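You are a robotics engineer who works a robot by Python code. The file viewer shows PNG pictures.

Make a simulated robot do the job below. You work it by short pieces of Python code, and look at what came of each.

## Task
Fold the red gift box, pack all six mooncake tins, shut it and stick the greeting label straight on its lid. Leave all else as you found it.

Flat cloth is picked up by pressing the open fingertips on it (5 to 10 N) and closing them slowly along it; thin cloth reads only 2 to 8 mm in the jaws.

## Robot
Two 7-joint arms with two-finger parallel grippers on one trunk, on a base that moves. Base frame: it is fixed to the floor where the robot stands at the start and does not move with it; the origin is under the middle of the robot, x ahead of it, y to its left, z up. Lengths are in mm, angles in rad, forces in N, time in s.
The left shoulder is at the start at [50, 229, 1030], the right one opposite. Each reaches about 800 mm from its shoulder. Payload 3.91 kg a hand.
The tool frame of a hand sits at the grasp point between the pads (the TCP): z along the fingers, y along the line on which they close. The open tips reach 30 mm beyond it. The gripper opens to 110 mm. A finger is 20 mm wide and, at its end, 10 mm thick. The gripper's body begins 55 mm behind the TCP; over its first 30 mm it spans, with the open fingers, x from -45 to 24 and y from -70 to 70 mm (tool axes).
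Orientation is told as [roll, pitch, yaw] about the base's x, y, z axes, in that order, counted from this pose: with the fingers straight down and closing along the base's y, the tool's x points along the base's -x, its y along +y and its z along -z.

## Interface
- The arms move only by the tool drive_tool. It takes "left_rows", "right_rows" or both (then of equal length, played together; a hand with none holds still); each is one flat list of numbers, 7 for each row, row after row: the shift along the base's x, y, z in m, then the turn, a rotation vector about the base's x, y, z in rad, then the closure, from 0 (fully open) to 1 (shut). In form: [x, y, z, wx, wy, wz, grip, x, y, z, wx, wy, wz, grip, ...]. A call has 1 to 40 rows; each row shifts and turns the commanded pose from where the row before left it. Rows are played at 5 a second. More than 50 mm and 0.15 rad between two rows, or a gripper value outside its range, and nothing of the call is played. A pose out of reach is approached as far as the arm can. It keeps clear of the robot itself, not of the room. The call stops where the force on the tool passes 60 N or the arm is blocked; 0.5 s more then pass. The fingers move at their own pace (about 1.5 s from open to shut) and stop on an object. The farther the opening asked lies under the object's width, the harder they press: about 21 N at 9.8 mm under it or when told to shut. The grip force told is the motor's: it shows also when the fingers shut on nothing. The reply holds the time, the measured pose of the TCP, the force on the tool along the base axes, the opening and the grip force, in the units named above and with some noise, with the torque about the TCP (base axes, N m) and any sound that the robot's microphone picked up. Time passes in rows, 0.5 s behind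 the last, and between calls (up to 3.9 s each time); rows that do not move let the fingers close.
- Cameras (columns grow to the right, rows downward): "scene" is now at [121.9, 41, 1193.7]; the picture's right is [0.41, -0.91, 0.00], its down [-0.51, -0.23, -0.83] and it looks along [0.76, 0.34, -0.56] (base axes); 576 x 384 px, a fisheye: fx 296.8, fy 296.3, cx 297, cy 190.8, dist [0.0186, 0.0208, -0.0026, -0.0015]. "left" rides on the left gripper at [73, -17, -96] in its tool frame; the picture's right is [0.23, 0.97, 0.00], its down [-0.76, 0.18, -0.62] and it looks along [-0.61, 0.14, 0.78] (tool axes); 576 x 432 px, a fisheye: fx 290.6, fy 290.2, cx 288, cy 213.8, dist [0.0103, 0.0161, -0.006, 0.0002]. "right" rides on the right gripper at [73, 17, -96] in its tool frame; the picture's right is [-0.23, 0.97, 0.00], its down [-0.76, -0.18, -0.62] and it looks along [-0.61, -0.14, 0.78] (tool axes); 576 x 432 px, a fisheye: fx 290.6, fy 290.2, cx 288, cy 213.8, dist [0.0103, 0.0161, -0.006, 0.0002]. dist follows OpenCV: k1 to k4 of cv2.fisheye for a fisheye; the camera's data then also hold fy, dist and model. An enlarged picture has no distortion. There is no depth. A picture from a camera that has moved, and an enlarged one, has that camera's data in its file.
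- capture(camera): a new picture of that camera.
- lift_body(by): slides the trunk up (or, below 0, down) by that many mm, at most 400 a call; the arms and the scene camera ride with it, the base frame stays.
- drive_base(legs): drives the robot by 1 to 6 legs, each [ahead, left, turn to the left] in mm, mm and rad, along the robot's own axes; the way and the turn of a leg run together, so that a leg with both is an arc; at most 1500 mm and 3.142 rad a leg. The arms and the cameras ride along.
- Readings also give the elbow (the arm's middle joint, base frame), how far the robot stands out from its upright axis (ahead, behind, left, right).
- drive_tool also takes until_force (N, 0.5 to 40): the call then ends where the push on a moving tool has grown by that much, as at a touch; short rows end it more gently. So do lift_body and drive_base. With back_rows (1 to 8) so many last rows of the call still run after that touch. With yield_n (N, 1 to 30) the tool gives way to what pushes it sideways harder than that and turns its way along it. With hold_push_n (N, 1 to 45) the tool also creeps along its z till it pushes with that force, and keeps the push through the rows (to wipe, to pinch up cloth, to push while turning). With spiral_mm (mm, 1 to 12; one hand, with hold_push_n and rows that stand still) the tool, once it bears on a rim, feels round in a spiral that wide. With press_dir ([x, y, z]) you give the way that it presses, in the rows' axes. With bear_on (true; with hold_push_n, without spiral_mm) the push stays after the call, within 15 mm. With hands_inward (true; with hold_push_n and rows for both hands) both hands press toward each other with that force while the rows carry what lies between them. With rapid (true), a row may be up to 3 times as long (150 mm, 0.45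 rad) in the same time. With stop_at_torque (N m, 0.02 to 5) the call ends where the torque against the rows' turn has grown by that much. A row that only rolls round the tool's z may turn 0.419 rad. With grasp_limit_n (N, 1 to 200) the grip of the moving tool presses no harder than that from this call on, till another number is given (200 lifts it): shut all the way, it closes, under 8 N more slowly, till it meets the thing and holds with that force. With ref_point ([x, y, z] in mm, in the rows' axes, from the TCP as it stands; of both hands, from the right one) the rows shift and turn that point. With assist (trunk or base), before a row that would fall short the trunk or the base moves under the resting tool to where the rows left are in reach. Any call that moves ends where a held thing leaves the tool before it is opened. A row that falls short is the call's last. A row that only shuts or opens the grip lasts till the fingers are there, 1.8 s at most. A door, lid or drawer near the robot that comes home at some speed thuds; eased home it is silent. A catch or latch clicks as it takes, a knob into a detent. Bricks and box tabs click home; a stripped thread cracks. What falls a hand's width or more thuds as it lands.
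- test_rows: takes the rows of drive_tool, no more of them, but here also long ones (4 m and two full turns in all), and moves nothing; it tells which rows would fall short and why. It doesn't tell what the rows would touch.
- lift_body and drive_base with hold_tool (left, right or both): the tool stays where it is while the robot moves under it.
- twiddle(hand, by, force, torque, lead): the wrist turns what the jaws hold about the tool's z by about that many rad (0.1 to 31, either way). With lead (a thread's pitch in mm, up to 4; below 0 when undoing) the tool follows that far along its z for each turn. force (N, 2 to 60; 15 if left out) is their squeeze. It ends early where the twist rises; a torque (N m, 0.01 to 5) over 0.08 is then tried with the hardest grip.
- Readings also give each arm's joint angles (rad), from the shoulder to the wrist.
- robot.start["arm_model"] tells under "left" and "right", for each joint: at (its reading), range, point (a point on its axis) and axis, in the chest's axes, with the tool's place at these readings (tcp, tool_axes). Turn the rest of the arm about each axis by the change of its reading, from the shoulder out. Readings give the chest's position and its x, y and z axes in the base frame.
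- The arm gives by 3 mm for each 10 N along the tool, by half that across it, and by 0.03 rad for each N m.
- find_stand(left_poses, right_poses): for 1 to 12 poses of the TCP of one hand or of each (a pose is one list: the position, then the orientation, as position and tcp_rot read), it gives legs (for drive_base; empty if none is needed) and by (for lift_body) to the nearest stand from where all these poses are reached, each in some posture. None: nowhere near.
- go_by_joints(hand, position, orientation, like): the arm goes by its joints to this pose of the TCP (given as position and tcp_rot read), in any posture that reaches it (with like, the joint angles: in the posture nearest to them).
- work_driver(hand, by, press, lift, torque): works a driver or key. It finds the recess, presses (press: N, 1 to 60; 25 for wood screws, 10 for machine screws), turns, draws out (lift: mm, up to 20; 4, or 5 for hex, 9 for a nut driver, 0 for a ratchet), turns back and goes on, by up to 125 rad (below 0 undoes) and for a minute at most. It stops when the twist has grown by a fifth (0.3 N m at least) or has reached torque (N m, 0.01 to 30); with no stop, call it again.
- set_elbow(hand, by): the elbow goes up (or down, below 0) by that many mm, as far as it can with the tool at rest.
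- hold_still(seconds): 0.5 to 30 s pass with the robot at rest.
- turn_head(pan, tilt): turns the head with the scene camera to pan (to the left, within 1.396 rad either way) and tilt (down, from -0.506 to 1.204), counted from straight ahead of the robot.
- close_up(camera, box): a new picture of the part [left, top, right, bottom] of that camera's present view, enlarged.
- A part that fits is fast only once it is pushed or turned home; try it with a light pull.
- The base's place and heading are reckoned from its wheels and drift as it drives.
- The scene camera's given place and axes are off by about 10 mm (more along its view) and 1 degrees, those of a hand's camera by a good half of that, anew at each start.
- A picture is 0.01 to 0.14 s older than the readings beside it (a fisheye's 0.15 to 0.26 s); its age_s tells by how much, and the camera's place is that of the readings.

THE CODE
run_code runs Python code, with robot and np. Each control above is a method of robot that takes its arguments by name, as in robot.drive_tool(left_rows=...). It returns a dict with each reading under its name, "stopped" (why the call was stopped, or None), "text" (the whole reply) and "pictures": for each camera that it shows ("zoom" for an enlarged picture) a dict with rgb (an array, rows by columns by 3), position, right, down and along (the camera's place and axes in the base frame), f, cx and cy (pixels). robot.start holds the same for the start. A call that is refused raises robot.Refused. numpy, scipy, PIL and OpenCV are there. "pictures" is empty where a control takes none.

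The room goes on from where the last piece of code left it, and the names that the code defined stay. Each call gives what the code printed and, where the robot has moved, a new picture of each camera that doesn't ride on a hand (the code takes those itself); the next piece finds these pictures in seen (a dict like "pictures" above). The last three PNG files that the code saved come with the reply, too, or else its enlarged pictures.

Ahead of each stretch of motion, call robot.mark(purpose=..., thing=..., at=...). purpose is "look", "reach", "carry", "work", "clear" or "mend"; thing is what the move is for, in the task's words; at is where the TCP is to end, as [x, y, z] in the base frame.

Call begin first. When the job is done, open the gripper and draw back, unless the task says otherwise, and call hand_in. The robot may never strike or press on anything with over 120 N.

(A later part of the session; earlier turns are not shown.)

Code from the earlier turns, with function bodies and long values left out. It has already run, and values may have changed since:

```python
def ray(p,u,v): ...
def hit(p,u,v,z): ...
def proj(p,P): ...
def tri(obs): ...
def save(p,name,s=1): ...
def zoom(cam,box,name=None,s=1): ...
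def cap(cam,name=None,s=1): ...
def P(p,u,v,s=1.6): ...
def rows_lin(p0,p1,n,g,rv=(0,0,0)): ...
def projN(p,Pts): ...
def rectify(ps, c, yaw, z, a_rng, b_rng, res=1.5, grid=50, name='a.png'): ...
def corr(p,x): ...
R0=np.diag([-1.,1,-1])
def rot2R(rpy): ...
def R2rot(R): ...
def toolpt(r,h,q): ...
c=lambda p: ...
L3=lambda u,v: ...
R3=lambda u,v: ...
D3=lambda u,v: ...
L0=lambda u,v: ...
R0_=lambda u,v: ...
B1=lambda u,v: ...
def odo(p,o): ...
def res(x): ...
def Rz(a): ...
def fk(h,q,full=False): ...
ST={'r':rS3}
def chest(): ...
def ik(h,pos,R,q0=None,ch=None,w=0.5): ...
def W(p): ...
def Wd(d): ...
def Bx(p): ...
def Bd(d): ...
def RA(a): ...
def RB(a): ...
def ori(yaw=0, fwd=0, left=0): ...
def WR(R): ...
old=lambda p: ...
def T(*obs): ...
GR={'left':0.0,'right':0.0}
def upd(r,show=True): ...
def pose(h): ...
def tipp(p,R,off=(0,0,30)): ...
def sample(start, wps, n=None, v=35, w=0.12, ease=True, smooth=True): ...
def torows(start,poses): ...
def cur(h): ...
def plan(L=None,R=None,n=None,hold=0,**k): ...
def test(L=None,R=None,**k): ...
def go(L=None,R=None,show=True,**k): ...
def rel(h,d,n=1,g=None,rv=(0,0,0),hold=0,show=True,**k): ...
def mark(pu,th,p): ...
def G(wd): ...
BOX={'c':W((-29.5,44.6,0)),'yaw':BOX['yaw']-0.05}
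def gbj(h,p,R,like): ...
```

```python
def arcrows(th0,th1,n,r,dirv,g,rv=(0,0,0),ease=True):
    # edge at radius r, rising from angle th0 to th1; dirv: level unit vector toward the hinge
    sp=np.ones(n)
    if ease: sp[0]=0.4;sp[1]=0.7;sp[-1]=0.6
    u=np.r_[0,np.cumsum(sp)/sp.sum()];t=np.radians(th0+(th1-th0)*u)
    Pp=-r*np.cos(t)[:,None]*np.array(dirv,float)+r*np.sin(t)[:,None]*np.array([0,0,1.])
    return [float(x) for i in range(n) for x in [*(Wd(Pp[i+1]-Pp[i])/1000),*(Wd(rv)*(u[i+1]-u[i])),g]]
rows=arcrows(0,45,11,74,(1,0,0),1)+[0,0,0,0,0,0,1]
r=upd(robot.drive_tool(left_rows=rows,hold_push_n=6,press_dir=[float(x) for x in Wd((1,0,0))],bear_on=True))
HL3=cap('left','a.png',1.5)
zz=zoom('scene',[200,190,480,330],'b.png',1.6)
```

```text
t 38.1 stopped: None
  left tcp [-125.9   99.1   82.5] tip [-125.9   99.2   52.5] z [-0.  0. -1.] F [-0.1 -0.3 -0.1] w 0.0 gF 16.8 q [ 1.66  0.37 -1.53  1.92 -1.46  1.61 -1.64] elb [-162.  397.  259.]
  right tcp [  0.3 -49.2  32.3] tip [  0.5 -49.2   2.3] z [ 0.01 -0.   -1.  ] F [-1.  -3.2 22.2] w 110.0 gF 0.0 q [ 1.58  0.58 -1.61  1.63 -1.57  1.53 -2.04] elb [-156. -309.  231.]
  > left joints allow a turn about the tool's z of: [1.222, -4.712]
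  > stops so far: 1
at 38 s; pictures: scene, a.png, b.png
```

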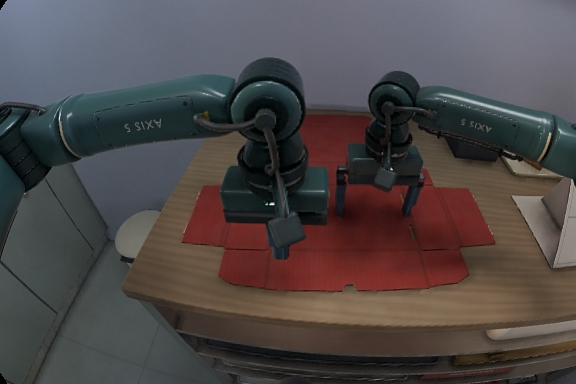

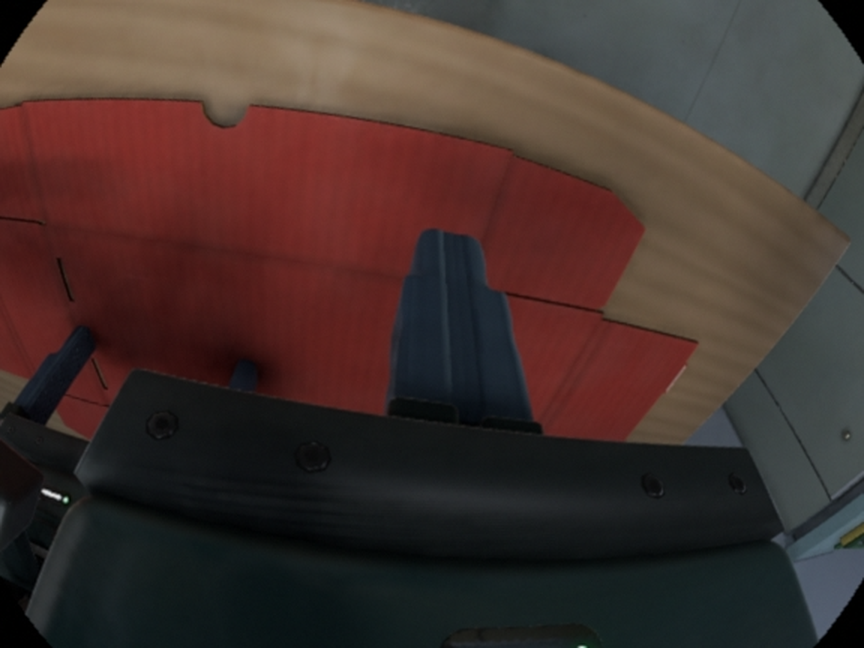

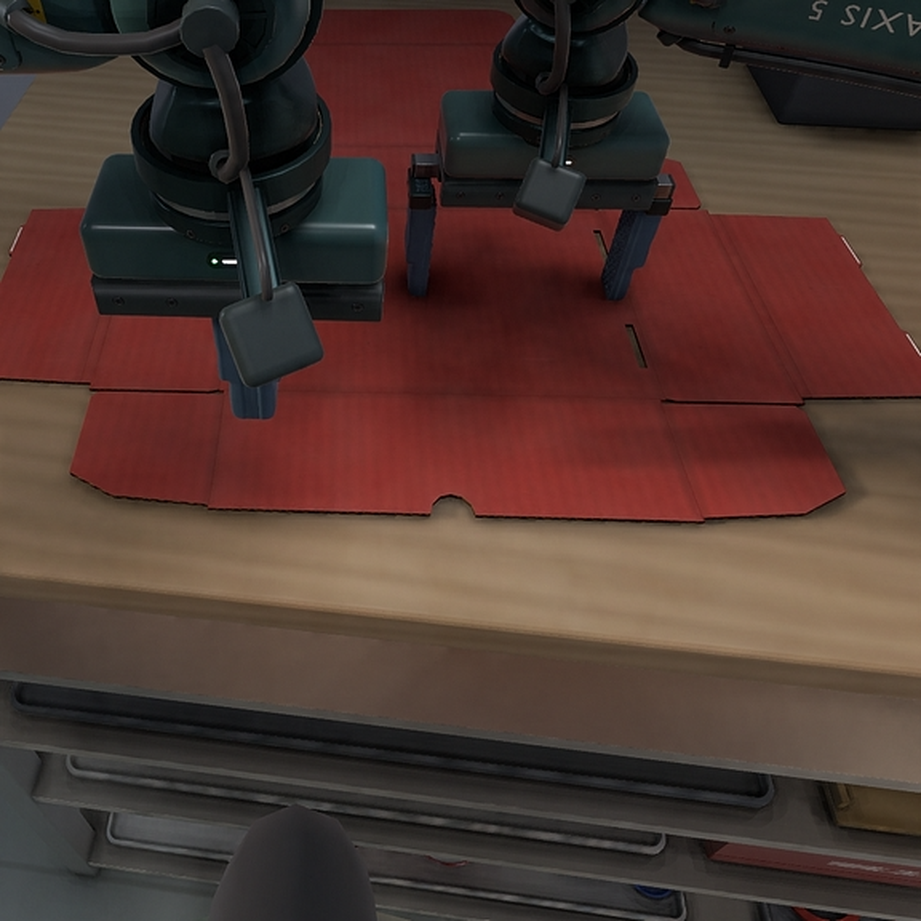

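```python
def bproj(p,q): return proj(c(p),W(q))
for th in (0,3,6,9,12):
    t=np.radians(th)
    print(th,[ (bproj(zz,(-79.5-73*np.cos(t),b,2.8+73*np.sin(t)))*1.6).round(0) for b in (121.5,-121.5)])
print([(bproj(zz,q)*1.6).round(0) for q in[(-80.5,198,2.8),(-80.5,-198,2.8),(-26,-115.3,2.8),(-80,121.5,2.8),(-80,-121.5,2.8)]])
z1=zoom('scene',[205,235,305,305],'a.png',1.6)
z2=zoom('scene',[385,235,485,305],'b.png',1.6)
```

```text
0 [array([208., 506.]), array([706., 521.])]
3 [array([208., 502.]), array([708., 516.])]
6 [array([207., 497.]), array([710., 512.])]
9 [array([206., 492.]), array([712., 507.])]
12 [array([206., 487.]), array([714., 501.])]
[array([ 90., 386.]), array([806., 401.]), array([626., 323.]), array([224., 388.]), array([663., 398.])]
at 38 s; pictures: a.png, b.png
```

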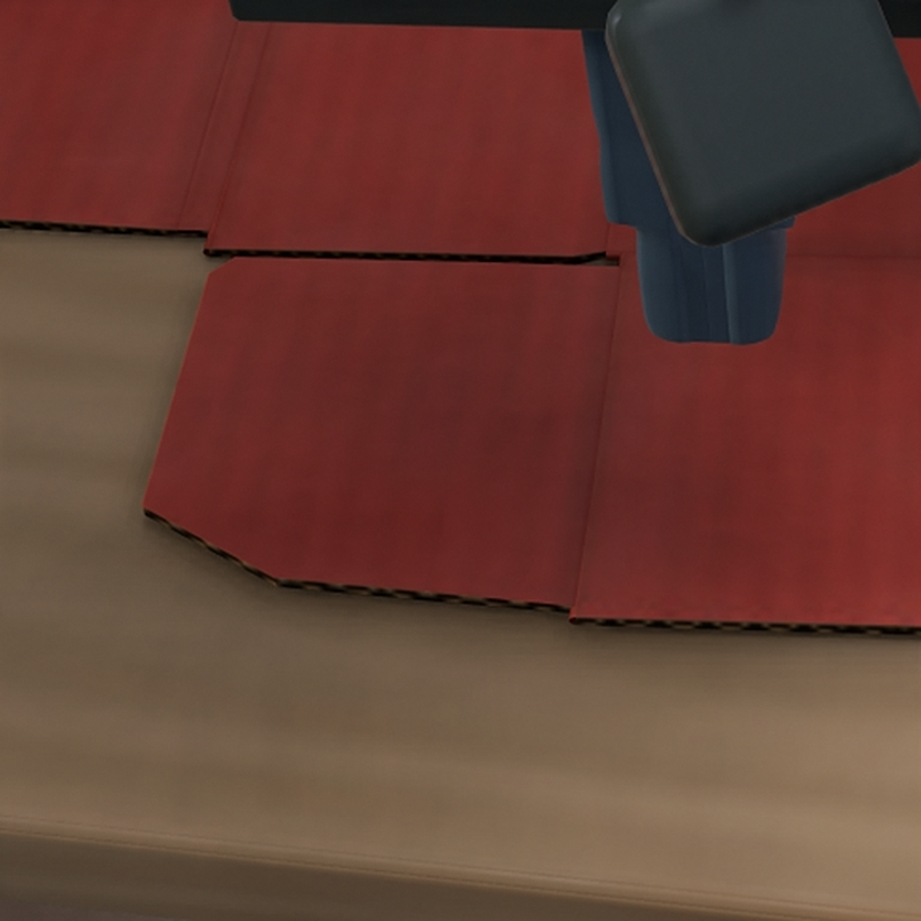

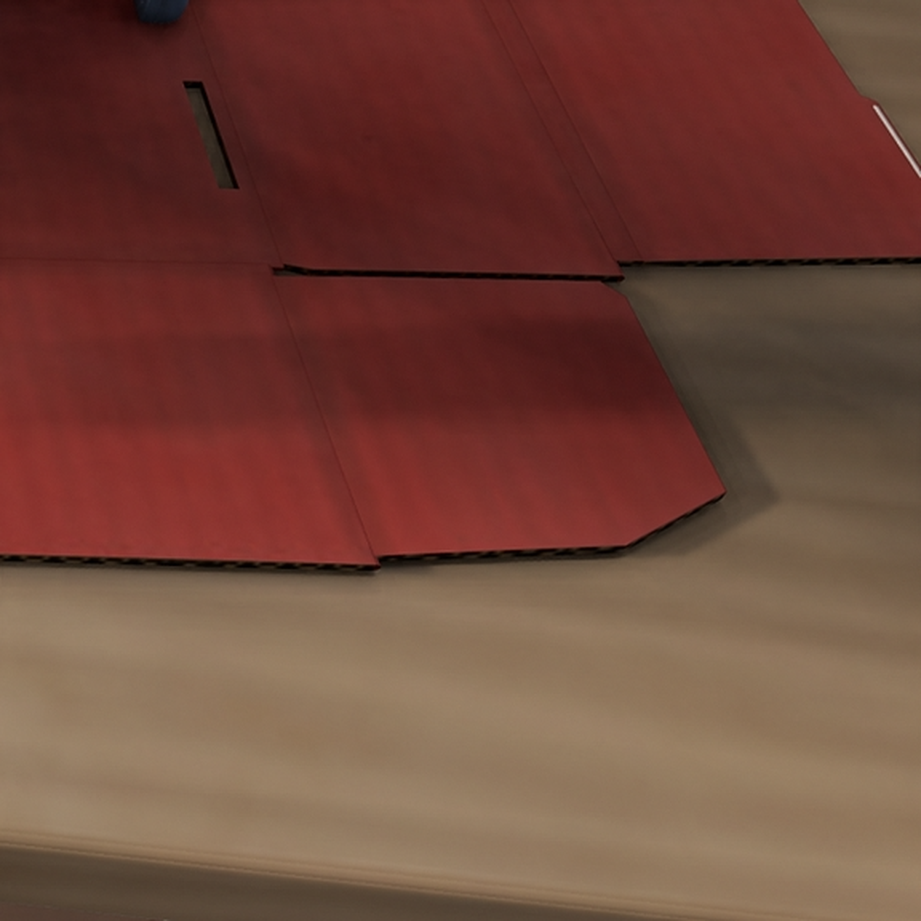

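```python
mark('mend','red gift box front wall',(-135,70,31))
r=rel('right',(0,0,0),n=3,hold_push_n=38,bear_on=True,show=False)
Rp=RB(-4)@ori(-68)
wd=44
# near finger: tool y = -w/2 (tool y points ahead at this yaw)
print(Rp.round(2))
corners=np.array([[x,y,30] for x in(-10,10) for y in(-wd/2,-wd/2-10,wd/2,wd/2+10)])
cw=corners@Rp.T;print(cw.round(1))
lead=cw[[0,4]][:,0].max();low=cw[:,2].min()
pt=np.array([-153-4-lead,72-cw[[0,4]][:,1].mean(),-low]);print(pt)
ps=test(L=[(pt+[-3,0,25],Rp,G(wd)),(pt+[0,0,7],Rp,G(wd))],w=0.14,v=20)
```

```text
[[-0.37  0.92  0.07]
 [ 0.93  0.37  0.  ]
 [-0.03  0.06 -1.  ]]
[[-14.5 -17.5 -31.1]
 [-23.8 -21.3 -31.7]
 [ 26.2  -1.  -28.2]
 [ 35.4   2.7 -27.6]
 [-22.    1.  -31.6]
 [-31.2  -2.7 -32.3]
 [ 18.7  17.5 -28.8]
 [ 28.   21.3 -28.1]]
[-142.48127873   80.24134506   32.2579003 ]
11 rows: every row is in reach
at 40 s; pictures: scene
```

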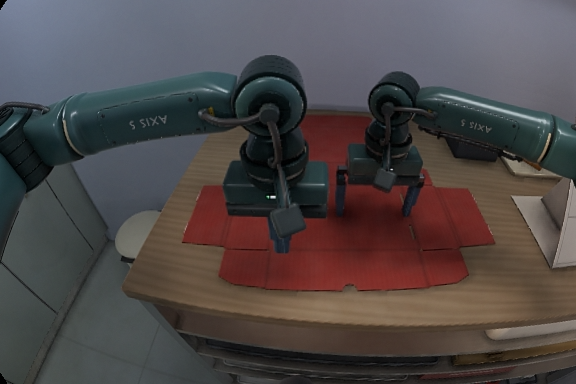

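```python
wd=96
Rp=Rz(np.radians(-66))@RA(2.1)@R0
corners=np.array([[x,y,30] for x in(-10,10) for y in(-wd/2,-wd/2-10,wd/2,wd/2+10)])
cw=corners@Rp.T;print(cw.round(1))
lead=cw[[0,4]][:,0].max();low=cw[:,2].min()
pt=np.array([-153-4-lead,62-cw[0,1],-low]);print(pt)
ps=test(L=[(pt+[-3,0,28],Rp,G(wd)),(pt+[0,0,7],Rp,G(wd))],w=0.14,v=20)
go(L=[(pt+[-3,0,28],Rp,G(wd)),(pt+[0,0,7],Rp,G(wd))],w=0.14,v=20,hold=1)
r=rel('left',(0,0,-9),n=6,until_force=2.5)
HL4=cap('left','a.png',1.5)
```

```text
[[-38.7 -28.2 -31.7]
 [-47.9 -32.3 -32.1]
 [ 48.9  10.8 -28.2]
 [ 58.   14.9 -27.9]
 [-46.9  -9.9 -31.7]
 [-56.  -14.  -32.1]
 [ 40.8  29.1 -28.2]
 [ 49.9  33.2 -27.9]]
[-118.25090533   90.19857126   32.10518692]
11 rows: every row is in reach
t 42.6 stopped: None
  left tcp [-116.1   91.2   37.9] tip [-115.1   91.8    7.9] z [ 0.03  0.02 -1.  ] F [ 0.2 -0.6 -0.4] w 96.2 gF 0.0 q [ 1.57  0.33 -1.58  1.89 -1.61  1.58 -2.79] elb [-157.  384.  228.]
  right tcp [  0.2 -49.2  32.2] tip [  0.6 -49.2   2.2] z [ 0.01  0.   -1.  ] F [-2.6 -4.9 38.2] w 110.0 gF 0.0 q [ 1.58  0.58 -1.61  1.63 -1.57  1.53 -2.04] elb [-152. -307.  232.]
  > left joints allow a turn about the tool's z of: [0.175, -5.76]
  > stops so far: 1
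t 44.4 stopped: stopped in row 6 (left hand): the force on the tool changed by as much as was asked; the commanded pose now lies on the row's line, as far along as the tool got
  left tcp [-116.    90.    32.8] tip [-115.    90.5    2.8] z [ 0.03  0.02 -1.  ] F [-0.1 -0.2 -0.2] w 96.2 gF 0.2 q [ 1.56  0.33 -1.59  1.89 -1.62  1.57 -2.79] elb [-160.  388.  226.]
  right tcp [  0.2 -49.2  32.2] tip [  0.6 -49.2   2.2] z [ 0.01  0.   -1.  ] F [-3.8 -4.9 37.6] w 110.0 gF 0.2 q [ 1.58  0.58 -1.61  1.63 -1.57  1.53 -2.04] elb [-152. -307.  232.]
  > left joints allow a turn about the tool's z of: [0.175, -5.76]
  > stops so far: 1
  > stopped in row 6 (left hand): the force on the tool changed by as much as was asked; the commanded pose now lies on the row's line, as far along as the tool got
at 44 s; pictures: scene, a.png
```

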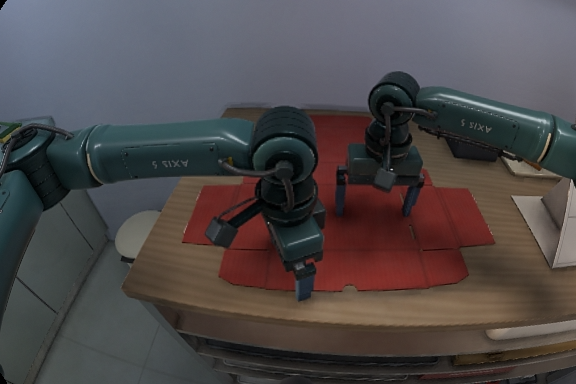

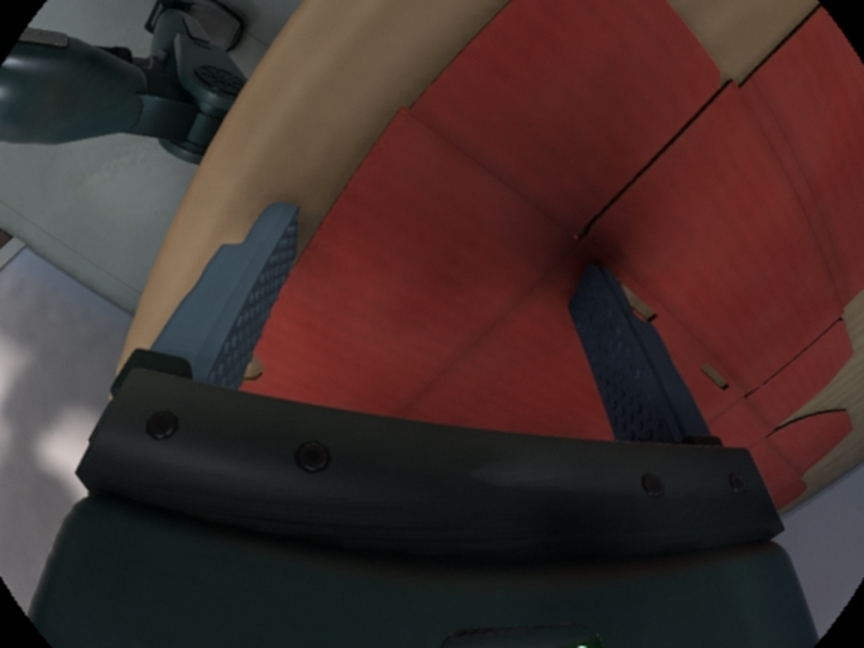

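```python
PA=[float(x) for x in Wd((1,0,0))]
r=rel('left',(0,0,-0.8),n=1,hold=5,hold_push_n=10,press_dir=PA,bear_on=True)
za=zoom('scene',[275,255,355,315],'a.png',1.3)
```

```text
t 45.9 stopped: None
  left tcp [-113.7   90.1   32.3] tip [-113.1   90.6    2.3] z [ 0.02  0.02 -1.  ] F [-11.5   1.1   2.9] w 98.4 gF 4.4 q [ 1.56  0.33 -1.59  1.87 -1.61  1.57 -2.82] elb [-159.  387.  225.]
  right tcp [  0.2 -49.1  32.3] tip [  0.6 -49.2   2.3] z [ 0.01 -0.   -1.  ] F [-1.1 -4.9 37.5] w 110.0 gF 0.1 q [ 1.58  0.58 -1.61  1.63 -1.57  1.53 -2.04] elb [-152. -307.  232.]
  > left joints allow a turn about the tool's z of: [0.175, -5.934]
  > stops so far: 1
at 46 s; pictures: scene, a.png
```

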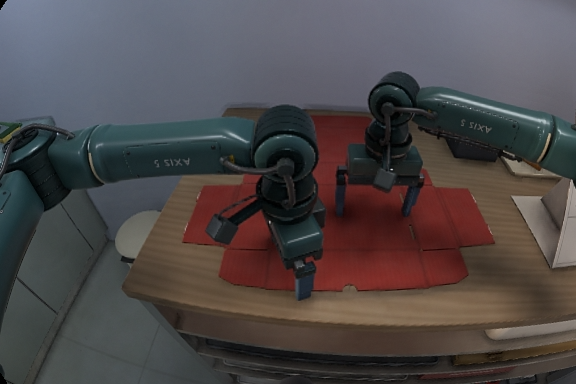

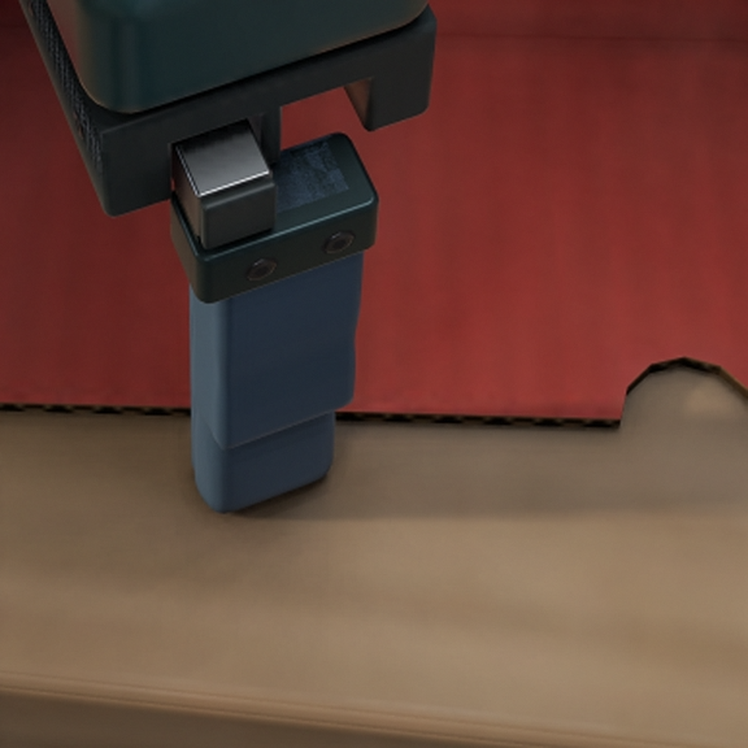

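```python
mark('work','red gift box front wall',(-110,90,45))
g=GR['left']
rows=arcrows(0,9,5,74,(1,0,0),g)+[0,0,0,0,0,0,g]*2
r=upd(robot.drive_tool(left_rows=rows,hold_push_n=10,press_dir=PA,bear_on=True))
za=zoom('scene',[275,245,355,315],'a.png',1.3)
HL5=cap('left','b.png',1.5)
```

```text
t 47.7 stopped: None
  left tcp [-112.6   91.4   41.6] tip [-112.    91.9   11.6] z [ 0.02  0.02 -1.  ] F [-9.4  1.6 -1.7] w 98.4 gF 3.6 q [ 1.57  0.33 -1.57  1.86 -1.59  1.59 -2.83] elb [-156.  385.  232.]
  right tcp [  0.5 -49.1  32.3] tip [  0.9 -49.1   2.3] z [ 0.01 -0.   -1.  ] F [-0.5 -4.3 36.5] w 109.9 gF 0.2 q [ 1.58  0.58 -1.61  1.62 -1.57  1.53 -2.04] elb [-152. -307.  232.]
  > left joints allow a turn about the tool's z of: [0.175, -5.76]
  > stops so far: 1
at 48 s; pictures: scene, a.png, b.png
```

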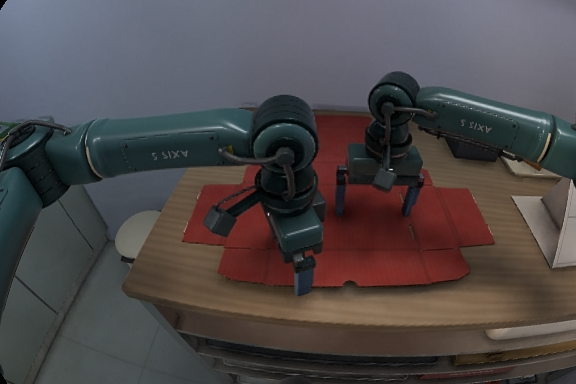

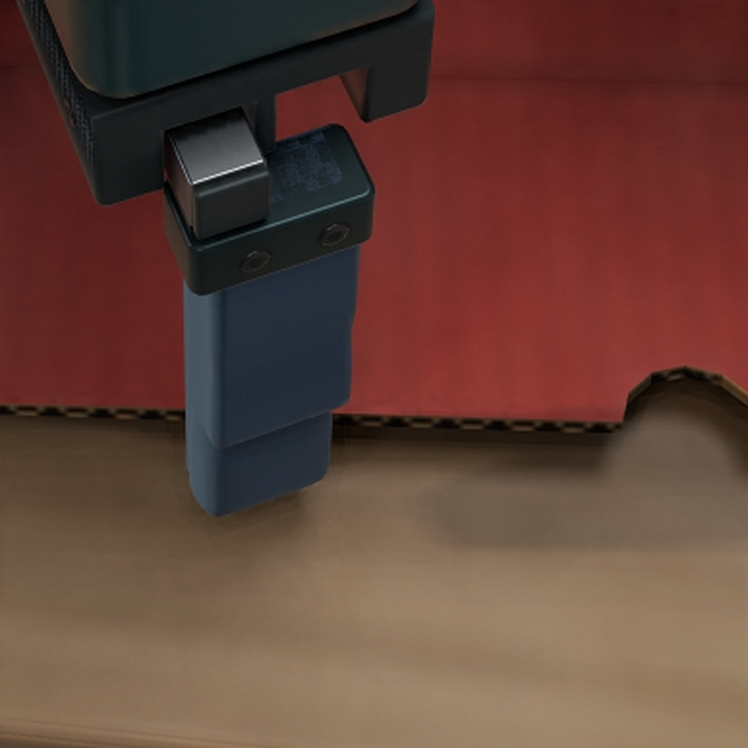

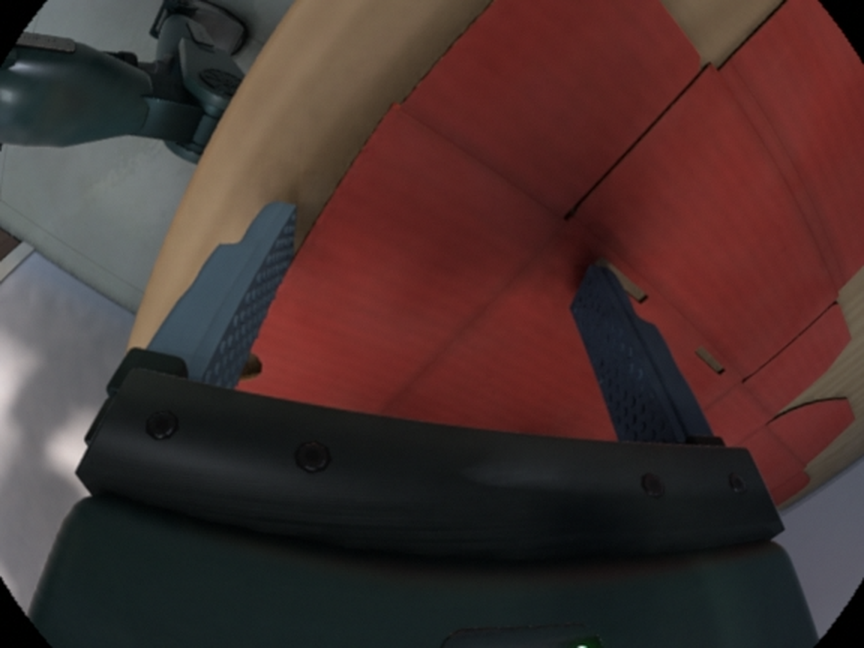

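```python
rows=arcrows(8,50,10,74,(1,0,0),g,rv=(0,0,0.14))+[0,0,0,0,0,0,g]*2
print(robot.test_rows(left_rows=rows)['text'])
p,R_=pose('left');E=R_@np.array([-10,-49,30.])
r=upd(robot.drive_tool(left_rows=rows,hold_push_n=11,press_dir=PA,bear_on=True,ref_point=[float(x) for x in Wd(E)]))
p,R_=pose('left');print('E',p+R_@np.array([-10,-49,30.]))
za=zoom('scene',[200,180,480,320],'a.png',1.6)
HL6=cap('left','b.png',1.5)
```

```text
every row is in reach
t 50.5 stopped: None
  left tcp [-68.8  97.2  88.8] tip [-68.   97.8  58.8] z [ 0.03  0.02 -1.  ] F [-0.4 -0.4 -0.6] w 96.1 gF 0.0 q [ 1.65  0.31 -1.51  1.7  -1.52  1.66 -2.82] elb [-156.  379.  254.]
  right tcp [  0.9 -49.   32.3] tip [  1.3 -49.    2.3] z [ 0.01 -0.   -1.  ] F [-1.  -4.4 38.2] w 109.9 gF 0.1 q [ 1.58  0.58 -1.61  1.62 -1.57  1.53 -2.04] elb [-152. -307.  232.]
  > left joints allow a turn about the tool's z of: [0.175, -5.76]
  > stops so far: 1
E [-104.43817883   63.6188758    57.12180176]
at 50 s; pictures: scene, a.png, b.png
```

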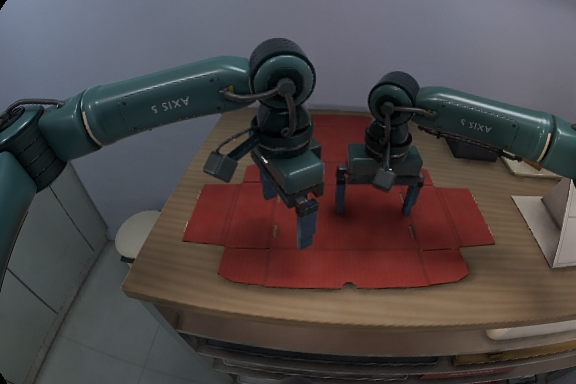

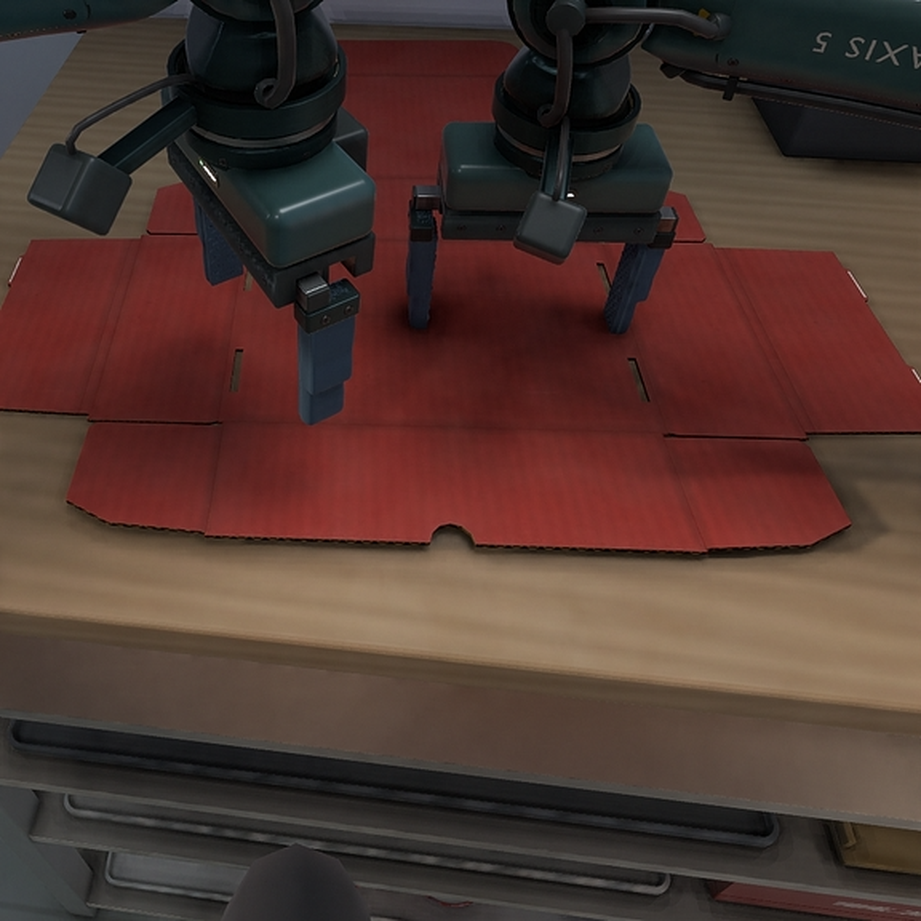

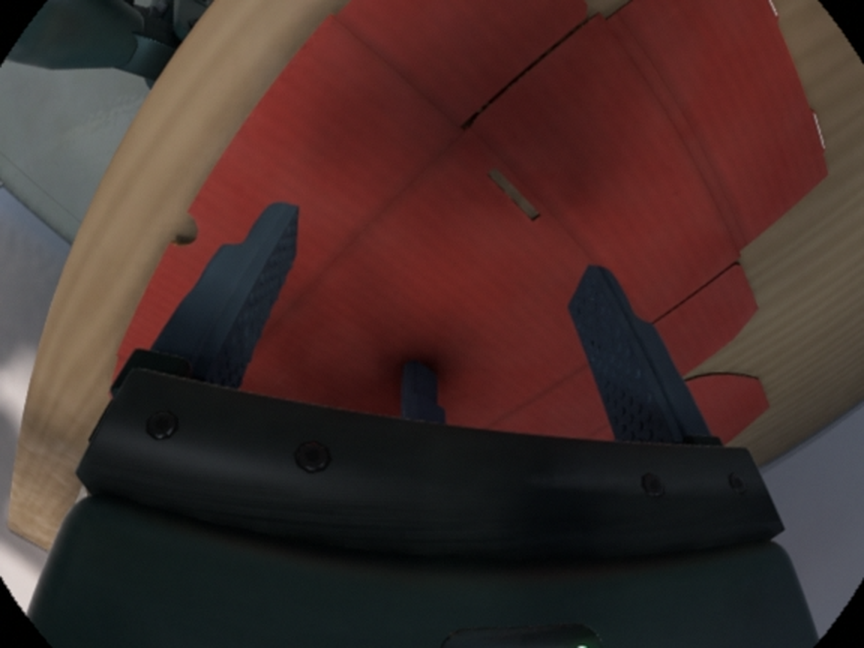

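```python
for th in (0,3,6,9,12):
    t=np.radians(th)
    print(th,[ (bproj(za,(-79.5-73*np.cos(t),b,2.8+73*np.sin(t)))*1.6).round(0) for b in (121.5,-121.5)])
print([(bproj(za,q)*1.6).round(0) for q in[(-80.5,198,2.8),(-80.5,-198,2.8),(-26,-115.3,2.8),(-80,121.5,2.8),(-80,-121.5,2.8)]])
z2=zoom('scene',[385,235,485,305],'b.png',1.6)
for th in (0,3,6,9,12):
    t=np.radians(th)
    print(th,(bproj(z2,(-79.5-73*np.cos(t),-121.5,2.8+73*np.sin(t)))*1.6).round(0))
print((bproj(z2,(-80.5,-198,2.8))*1.6).round(0))
cap('right','c.png',1.5);
```

```text
0 [array([208., 542.]), array([710., 556.])]
3 [array([207., 538.]), array([713., 552.])]
6 [array([207., 533.]), array([715., 547.])]
9 [array([206., 528.]), array([717., 542.])]
12 [array([206., 523.]), array([719., 537.])]
[array([ 89., 420.]), array([811., 436.]), array([630., 357.]), array([224., 422.]), array([667., 432.])]
0 [380. 561.]
3 [386. 551.]
6 [391. 539.]
9 [396. 527.]
12 [401. 514.]
[624. 270.]
at 50 s; pictures: b.png, c.png
```

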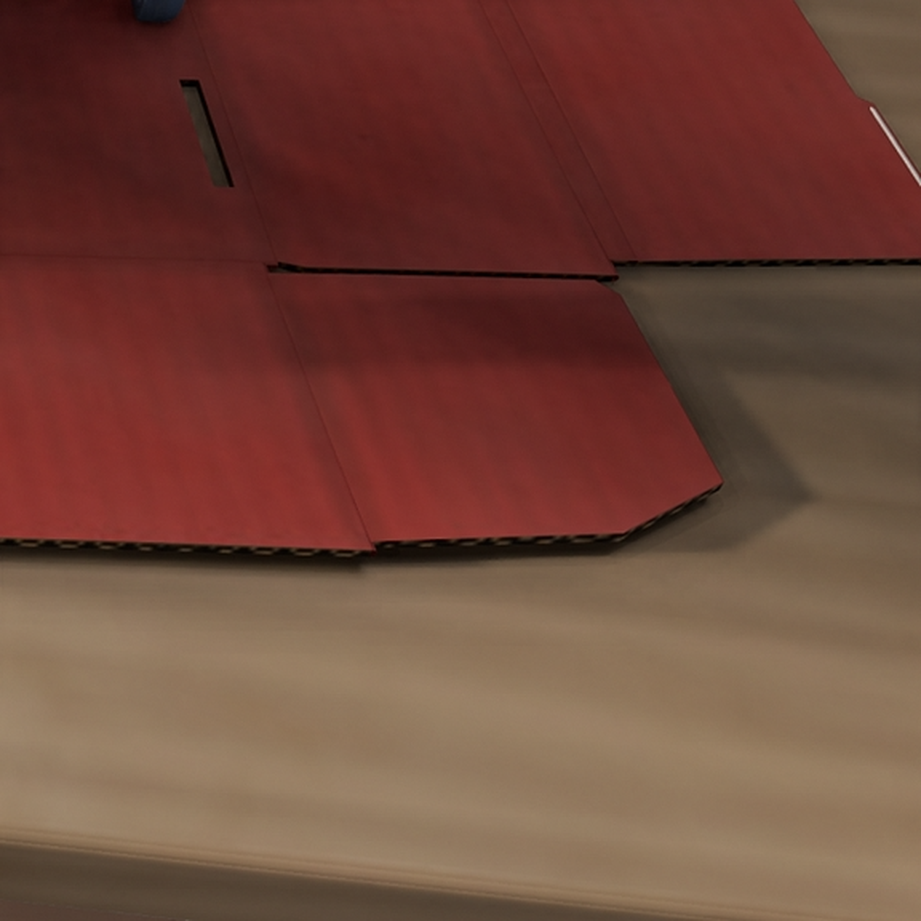

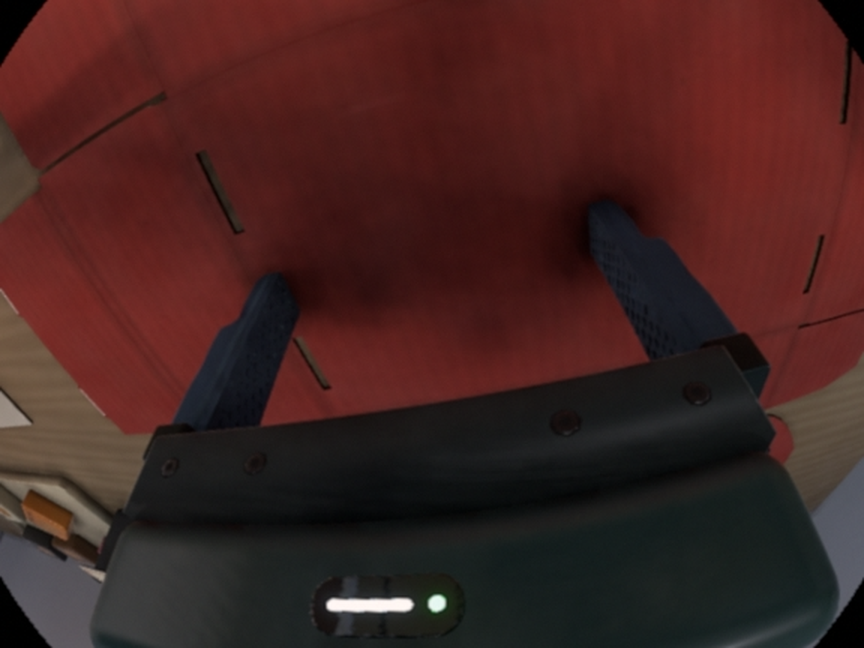

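```python
mark('mend','red gift box front wall',(-125,105,45))
wd=96;g=G(wd)
Rs=Rz(np.radians(-60))@RA(14)@R0
Et=lambda s=0:np.array([-10,-wd/2,30.-s])
def at(Pb,R,q): return np.array(Pb,float)-R@np.array(q,float)
go(L=[(at((-160,80,30),Rs,Et()),Rs,g),(at((-159,80,3.4),Rs,Et()),Rs,g)],v=18,hold=1)
p,R_=pose('left');print('E',p+R_@Et())
r=rel('left',(2,0,0),n=1,hold=4,hold_push_n=3,press_dir=PA)
p,R_=pose('left');print('E',p+R_@Et())
HL7=cap('left','b.png',1.5)
za=zoom('scene',[250,245,330,315],'a.png',1.3)
```

```text
t 52.2 stopped: None
  left tcp [-128.3  108.7   46.3] tip [-122.1  112.2   17.2] z [ 0.21  0.12 -0.97] F [ 0.7 -0.5 -0.5] w 96.1 gF 0.2 q [ 1.63  0.33 -1.63  2.04 -1.74  1.64 -2.52] elb [-159.  382.  247.]
  right tcp [  0.9 -49.   32.3] tip [  1.3 -49.    2.3] z [ 0.01 -0.   -1.  ] F [-2.  -4.4 38.1] w 109.9 gF 0.1 q [ 1.58  0.58 -1.61  1.62 -1.57  1.53 -2.04] elb [-152. -307.  232.]
  > left joints allow a turn about the tool's z of: [0.349, -5.585]
  > stops so far: 1
E [-157.30685614   80.10128981    5.70141233]
t 53.5 stopped: None
  left tcp [-123.1  107.3   46.5] tip [-116.9  110.8   17.4] z [ 0.21  0.11 -0.97] F [-2.6 -0.6  0.4] w 97.0 gF 1.0 q [ 1.63  0.33 -1.63  2.02 -1.73  1.64 -2.55] elb [-162.  384.  248.]
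  right tcp [  0.9 -49.   32.3] tip [  1.3 -49.    2.3] z [ 0.01 -0.   -1.  ] F [-0.7 -4.4 37.9] w 109.9 gF 0.0 q [ 1.58  0.58 -1.61  1.62 -1.57  1.53 -2.04] elb [-152. -307.  232.]
  > left joints allow a turn about the tool's z of: [0.349, -5.585]
  > stops so far: 1
E [-152.22250338   78.74153639    6.00064135]
at 54 s; pictures: scene, b.png, a.png
```

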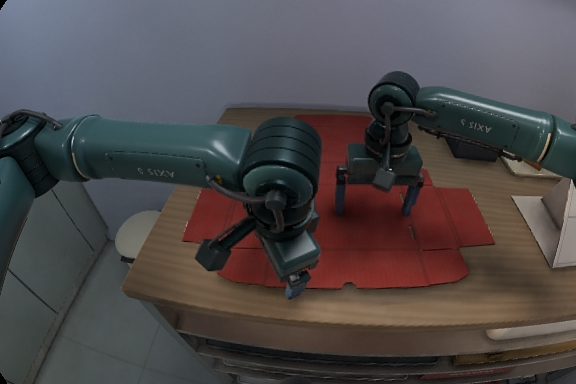

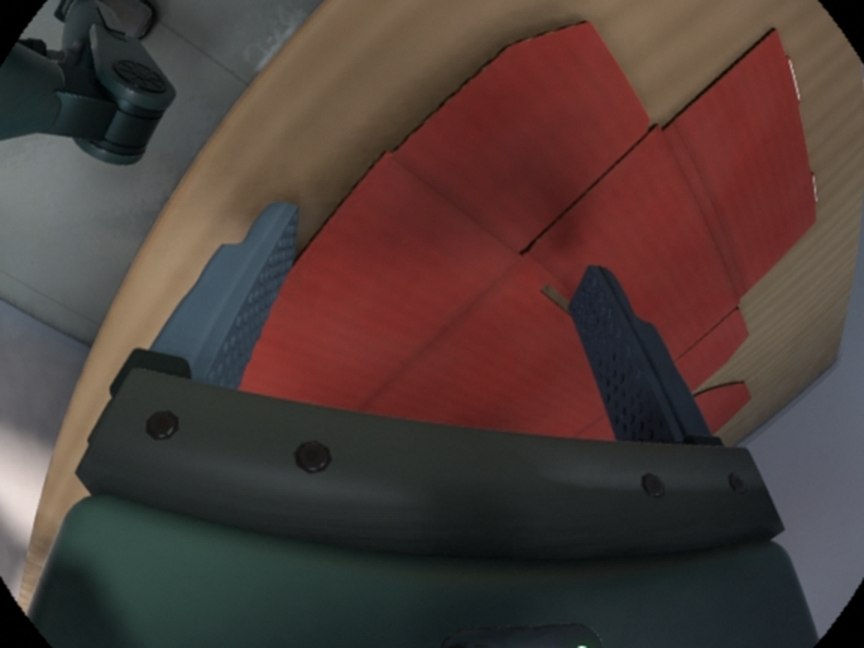

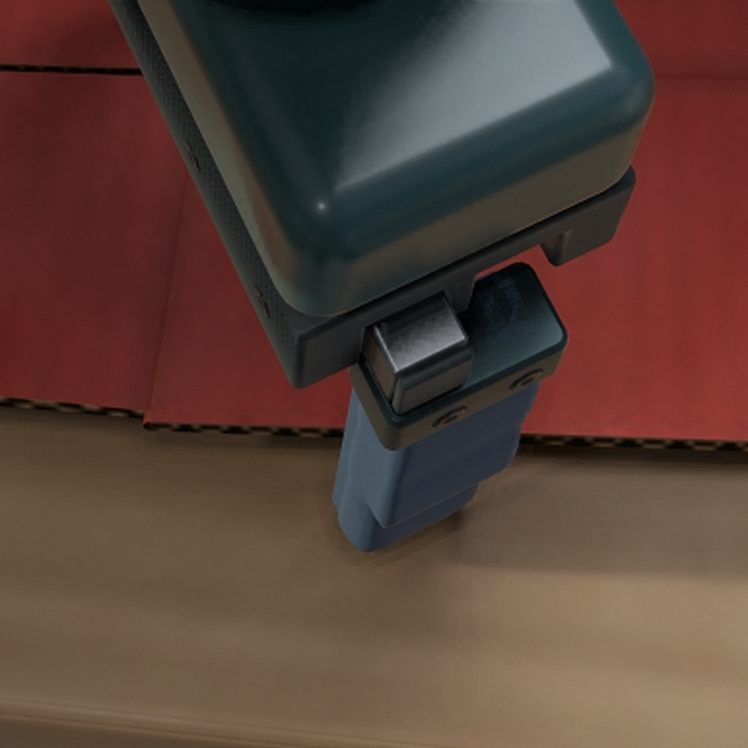

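```python
def rawrows(ds,g): return [float(x) for d in ds for x in [*(Wd(d)/1000),0,0,0,g]]
r=upd(robot.drive_tool(left_rows=rawrows([(-2.5,0,-0.7),(0,0,-2.7),(0,0,0)],g)),show=False)
p,R_=pose('left');print('E',p+R_@Et(),Bd(r['left_wrist_force']))
r=rel('left',(1.5,0,0),n=1,hold=3,hold_push_n=5,press_dir=PA)
p,R_=pose('left');print('E',p+R_@Et())
zb=zoom('left',[130,110,250,230],'b.png',1.3)
```

```text
E [-152.69483575   78.28497741    1.81155447] [-1.23722084  2.73299919  3.3       ]
t 55.7 stopped: None
  left tcp [-122.5  107.4   42.5] tip [-116.4  110.8   13.3] z [ 0.2   0.11 -0.97] F [-4.6  1.1  3.3] w 96.9 gF 1.7 q [ 1.63  0.33 -1.64  2.02 -1.74  1.63 -2.56] elb [-161.  383.  245.]
  right tcp [  0.9 -48.9  32.3] tip [  1.3 -48.9   2.3] z [ 0.01 -0.   -1.  ] F [-0.5 -3.6 36.6] w 109.9 gF 0.2 q [ 1.58  0.58 -1.61  1.62 -1.57  1.53 -2.04] elb [-152. -307.  232.]
  > left joints allow a turn about the tool's z of: [0.349, -5.585]
  > stops so far: 1
E [-151.89309847   78.82060766    2.20790263]
at 56 s; pictures: scene, b.png
```

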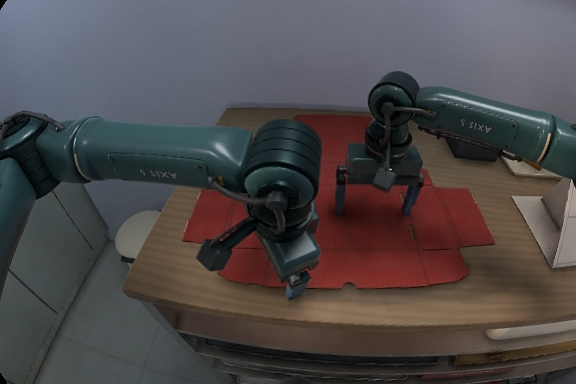

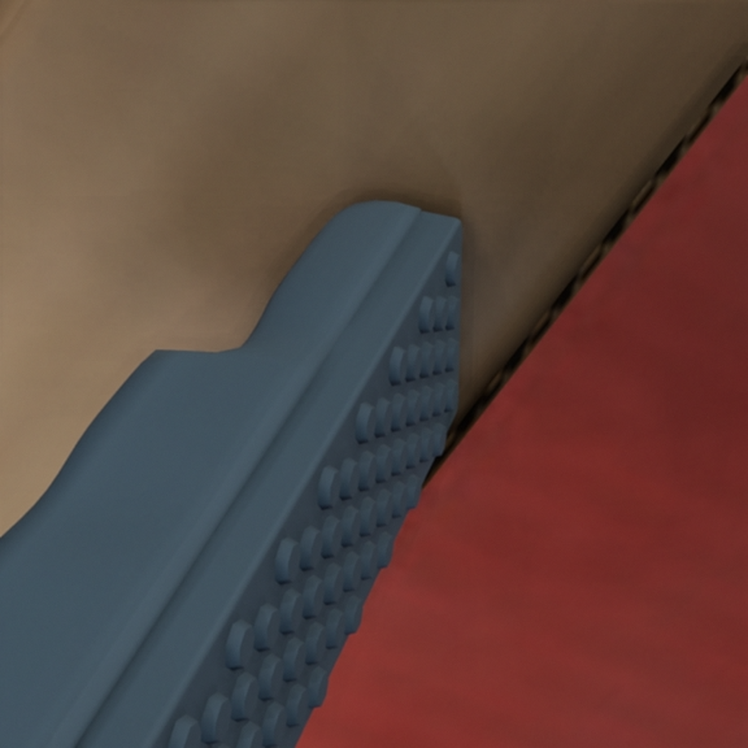

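```python
mark('work','red gift box front wall',(-100,105,85))
def board(th,r,hinge=(-79.5,0,1.4),out=(-1,0,0),side=1.4):
    t=np.radians(th);o=np.array(out,float);z=np.array([0,0,1.])
    return np.array(hinge,float)+r*(o*np.cos(t)+z*np.sin(t))+side*(o*np.sin(t)-z*np.cos(t))
p,Rc=pose('left')
print('contact now',p+Rc@Et(3.3),board(4.3,73))
def wp(th,r,s,phi,yaw=0,b=79):
    R=RB(-phi)@Rz(np.radians(yaw))@Rc
    return (at(board(th,r,(-79.5,b,1.4)),R,Et(s)),R,g)
W1=[wp(8,72.2,3.3,5),wp(13,72,3.5,12),wp(22,72.2,5,24),wp(34,73,12,30,4),wp(48,73,20,28,6)]
ps=test(L=W1,v=8,w=0.09)
go(L=W1,v=8,w=0.09,hold=2)
za=zoom('scene',[200,180,480,320],'a.png',1.6)
HL8=cap('left','b.png',1.5)
```

```text
contact now [-152.5594224    78.44438686    5.41796032] [-152.39948496    0.            5.47738787]
10 rows: every row is in reach
t 58.2 stopped: None
  left tcp [-112.8  112.5   84.2] tip [-93.9 116.7  61.3] z [ 0.63  0.14 -0.76] F [-4.4  0.8 -1.4] w 97.3 gF 1.6 q [ 1.79  0.28 -1.75  2.24 -2.08  1.71 -2.15] elb [-162.  373.  293.]
  right tcp [  0.3 -49.5  32. ] tip [  0.7 -49.5   2. ] z [ 0.01 -0.   -1.  ] F [-0.9 -3.1 37.5] w 109.9 gF 0.0 q [ 1.58  0.58 -1.61  1.62 -1.57  1.53 -2.03] elb [-152. -307.  232.]
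  > left joints allow a turn about the tool's z of: [1.047, -5.236]
  > stops so far: 1
at 58 s; pictures: scene, a.png, b.png
```

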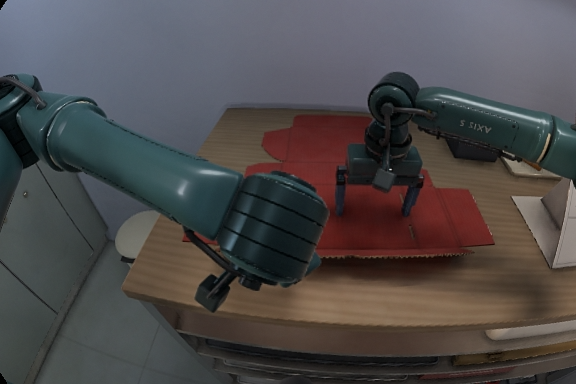

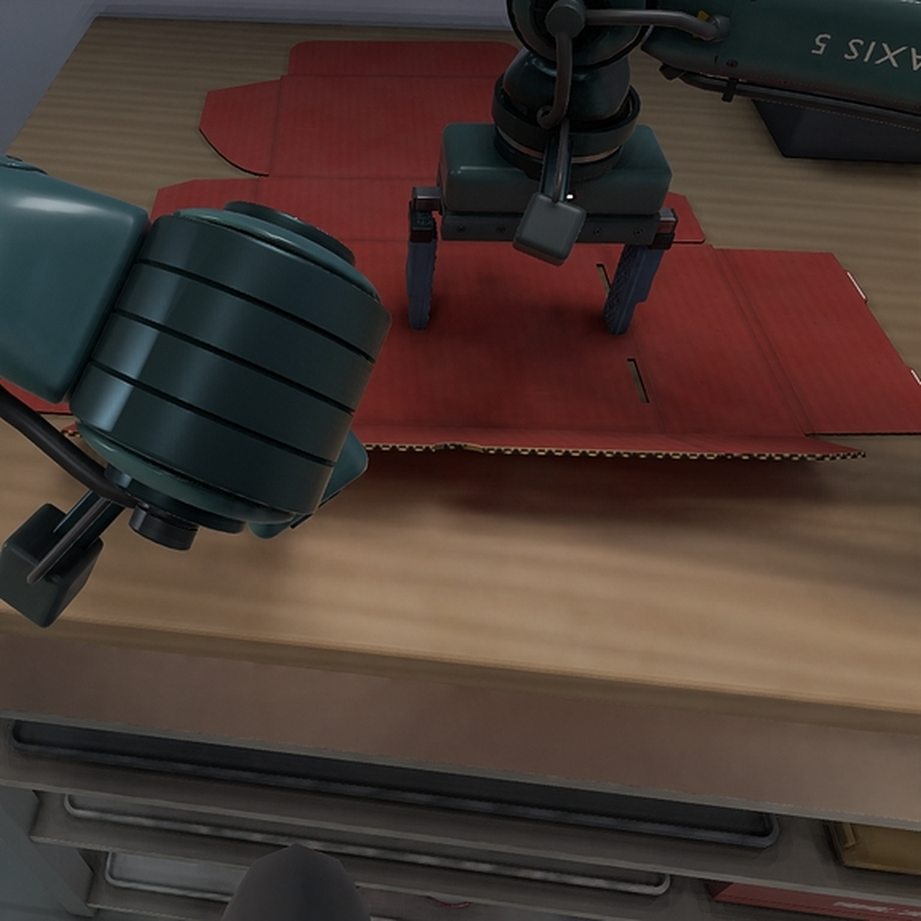

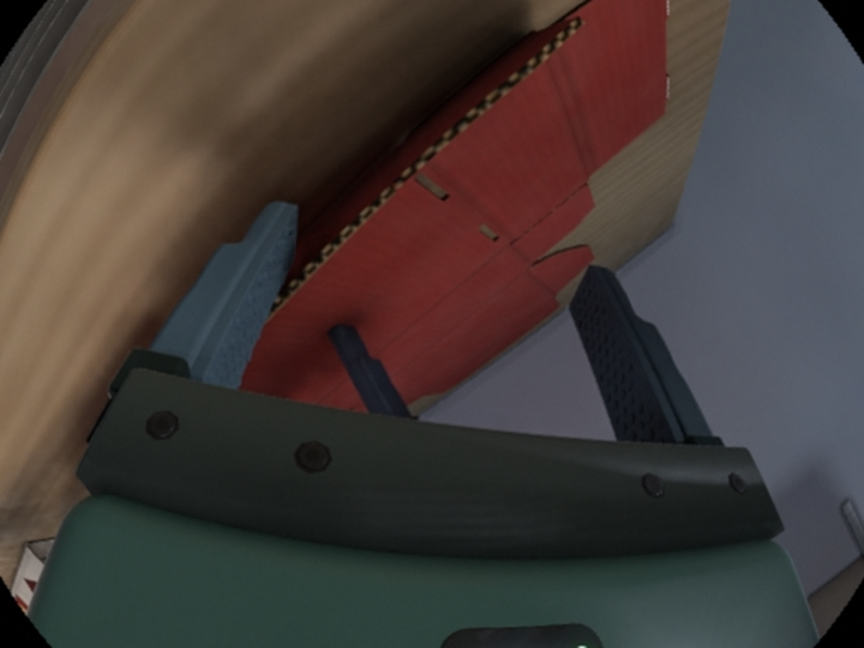

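```python
p,Rc=pose('left')
def wpE(th,r=54,b=82): return (at(board(th,r,(-79.5,b,1.4)),Rc,Et(0)),Rc,g)
go(L=[wpE(t) for t in (62,76,90,104,118)],v=11,hold=2)
za=zoom('scene',[300,180,500,320],'a.png',1.6)
go(L=[wpE(t) for t in (104,90,76,62)],v=16,hold=1)
zb=zoom('scene',[300,180,500,320],'b.png',1.6)
HL9=cap('left','c.png',1.5)
for th in (70,80,90,100,110,120):
    print(th,(bproj(zb,board(th,73,(-79.5,-121.5,1.4),side=0))*1.6).round(0),(bproj(zb,board(th,73,(-79.5,-11,1.4),side=0))*1.6).round(0))
```

```text
t 60.3 stopped: None
  left tcp [-51.4 113.6  99.6] tip [-32.7 117.6  76.5] z [ 0.62  0.13 -0.77] F [-4.3 -0.6 -0.3] w 97.0 gF 1.5 q [ 1.81  0.32 -1.75  2.05 -2.07  1.6  -2.36] elb [-167.  386.  298.]
  right tcp [  0.4 -49.4  32. ] tip [  0.8 -49.4   2. ] z [ 0.01 -0.   -1.  ] F [-0.6 -3.8 37.3] w 109.9 gF 0.0 q [ 1.58  0.58 -1.61  1.62 -1.58  1.53 -2.03] elb [-152. -307.  232.]
  > left joints allow a turn about the tool's z of: [0.698, -5.585]
  > stops so far: 1
t 61.7 stopped: None
  left tcp [-101.   115.2   95.9] tip [-81.9 119.4  73.1] z [ 0.64  0.14 -0.76] F [-0.8  0.6 -1. ] w 96.5 gF 0.0 q [ 1.82  0.3  -1.74  2.21 -2.05  1.7  -2.19] elb [-165.  376.  301.]
  right tcp [  0.4 -49.4  32. ] tip [  0.8 -49.4   2. ] z [ 0.01 -0.   -1.  ] F [-0.5 -4.4 37.3] w 109.9 gF 0.0 q [ 1.58  0.58 -1.61  1.62 -1.57  1.53 -2.03] elb [-152. -307.  232.]
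  > left joints allow a turn about the tool's z of: [0.873, -5.411]
  > stops so far: 1
70 [539. 359.] [230. 353.]
80 [531. 327.] [227. 321.]
90 [520. 299.] [223. 294.]
100 [509. 277.] [219. 272.]
110 [496. 260.] [214. 255.]
120 [484. 249.] [210. 244.]
at 62 s; pictures: scene, a.png, b.png, c.png
```

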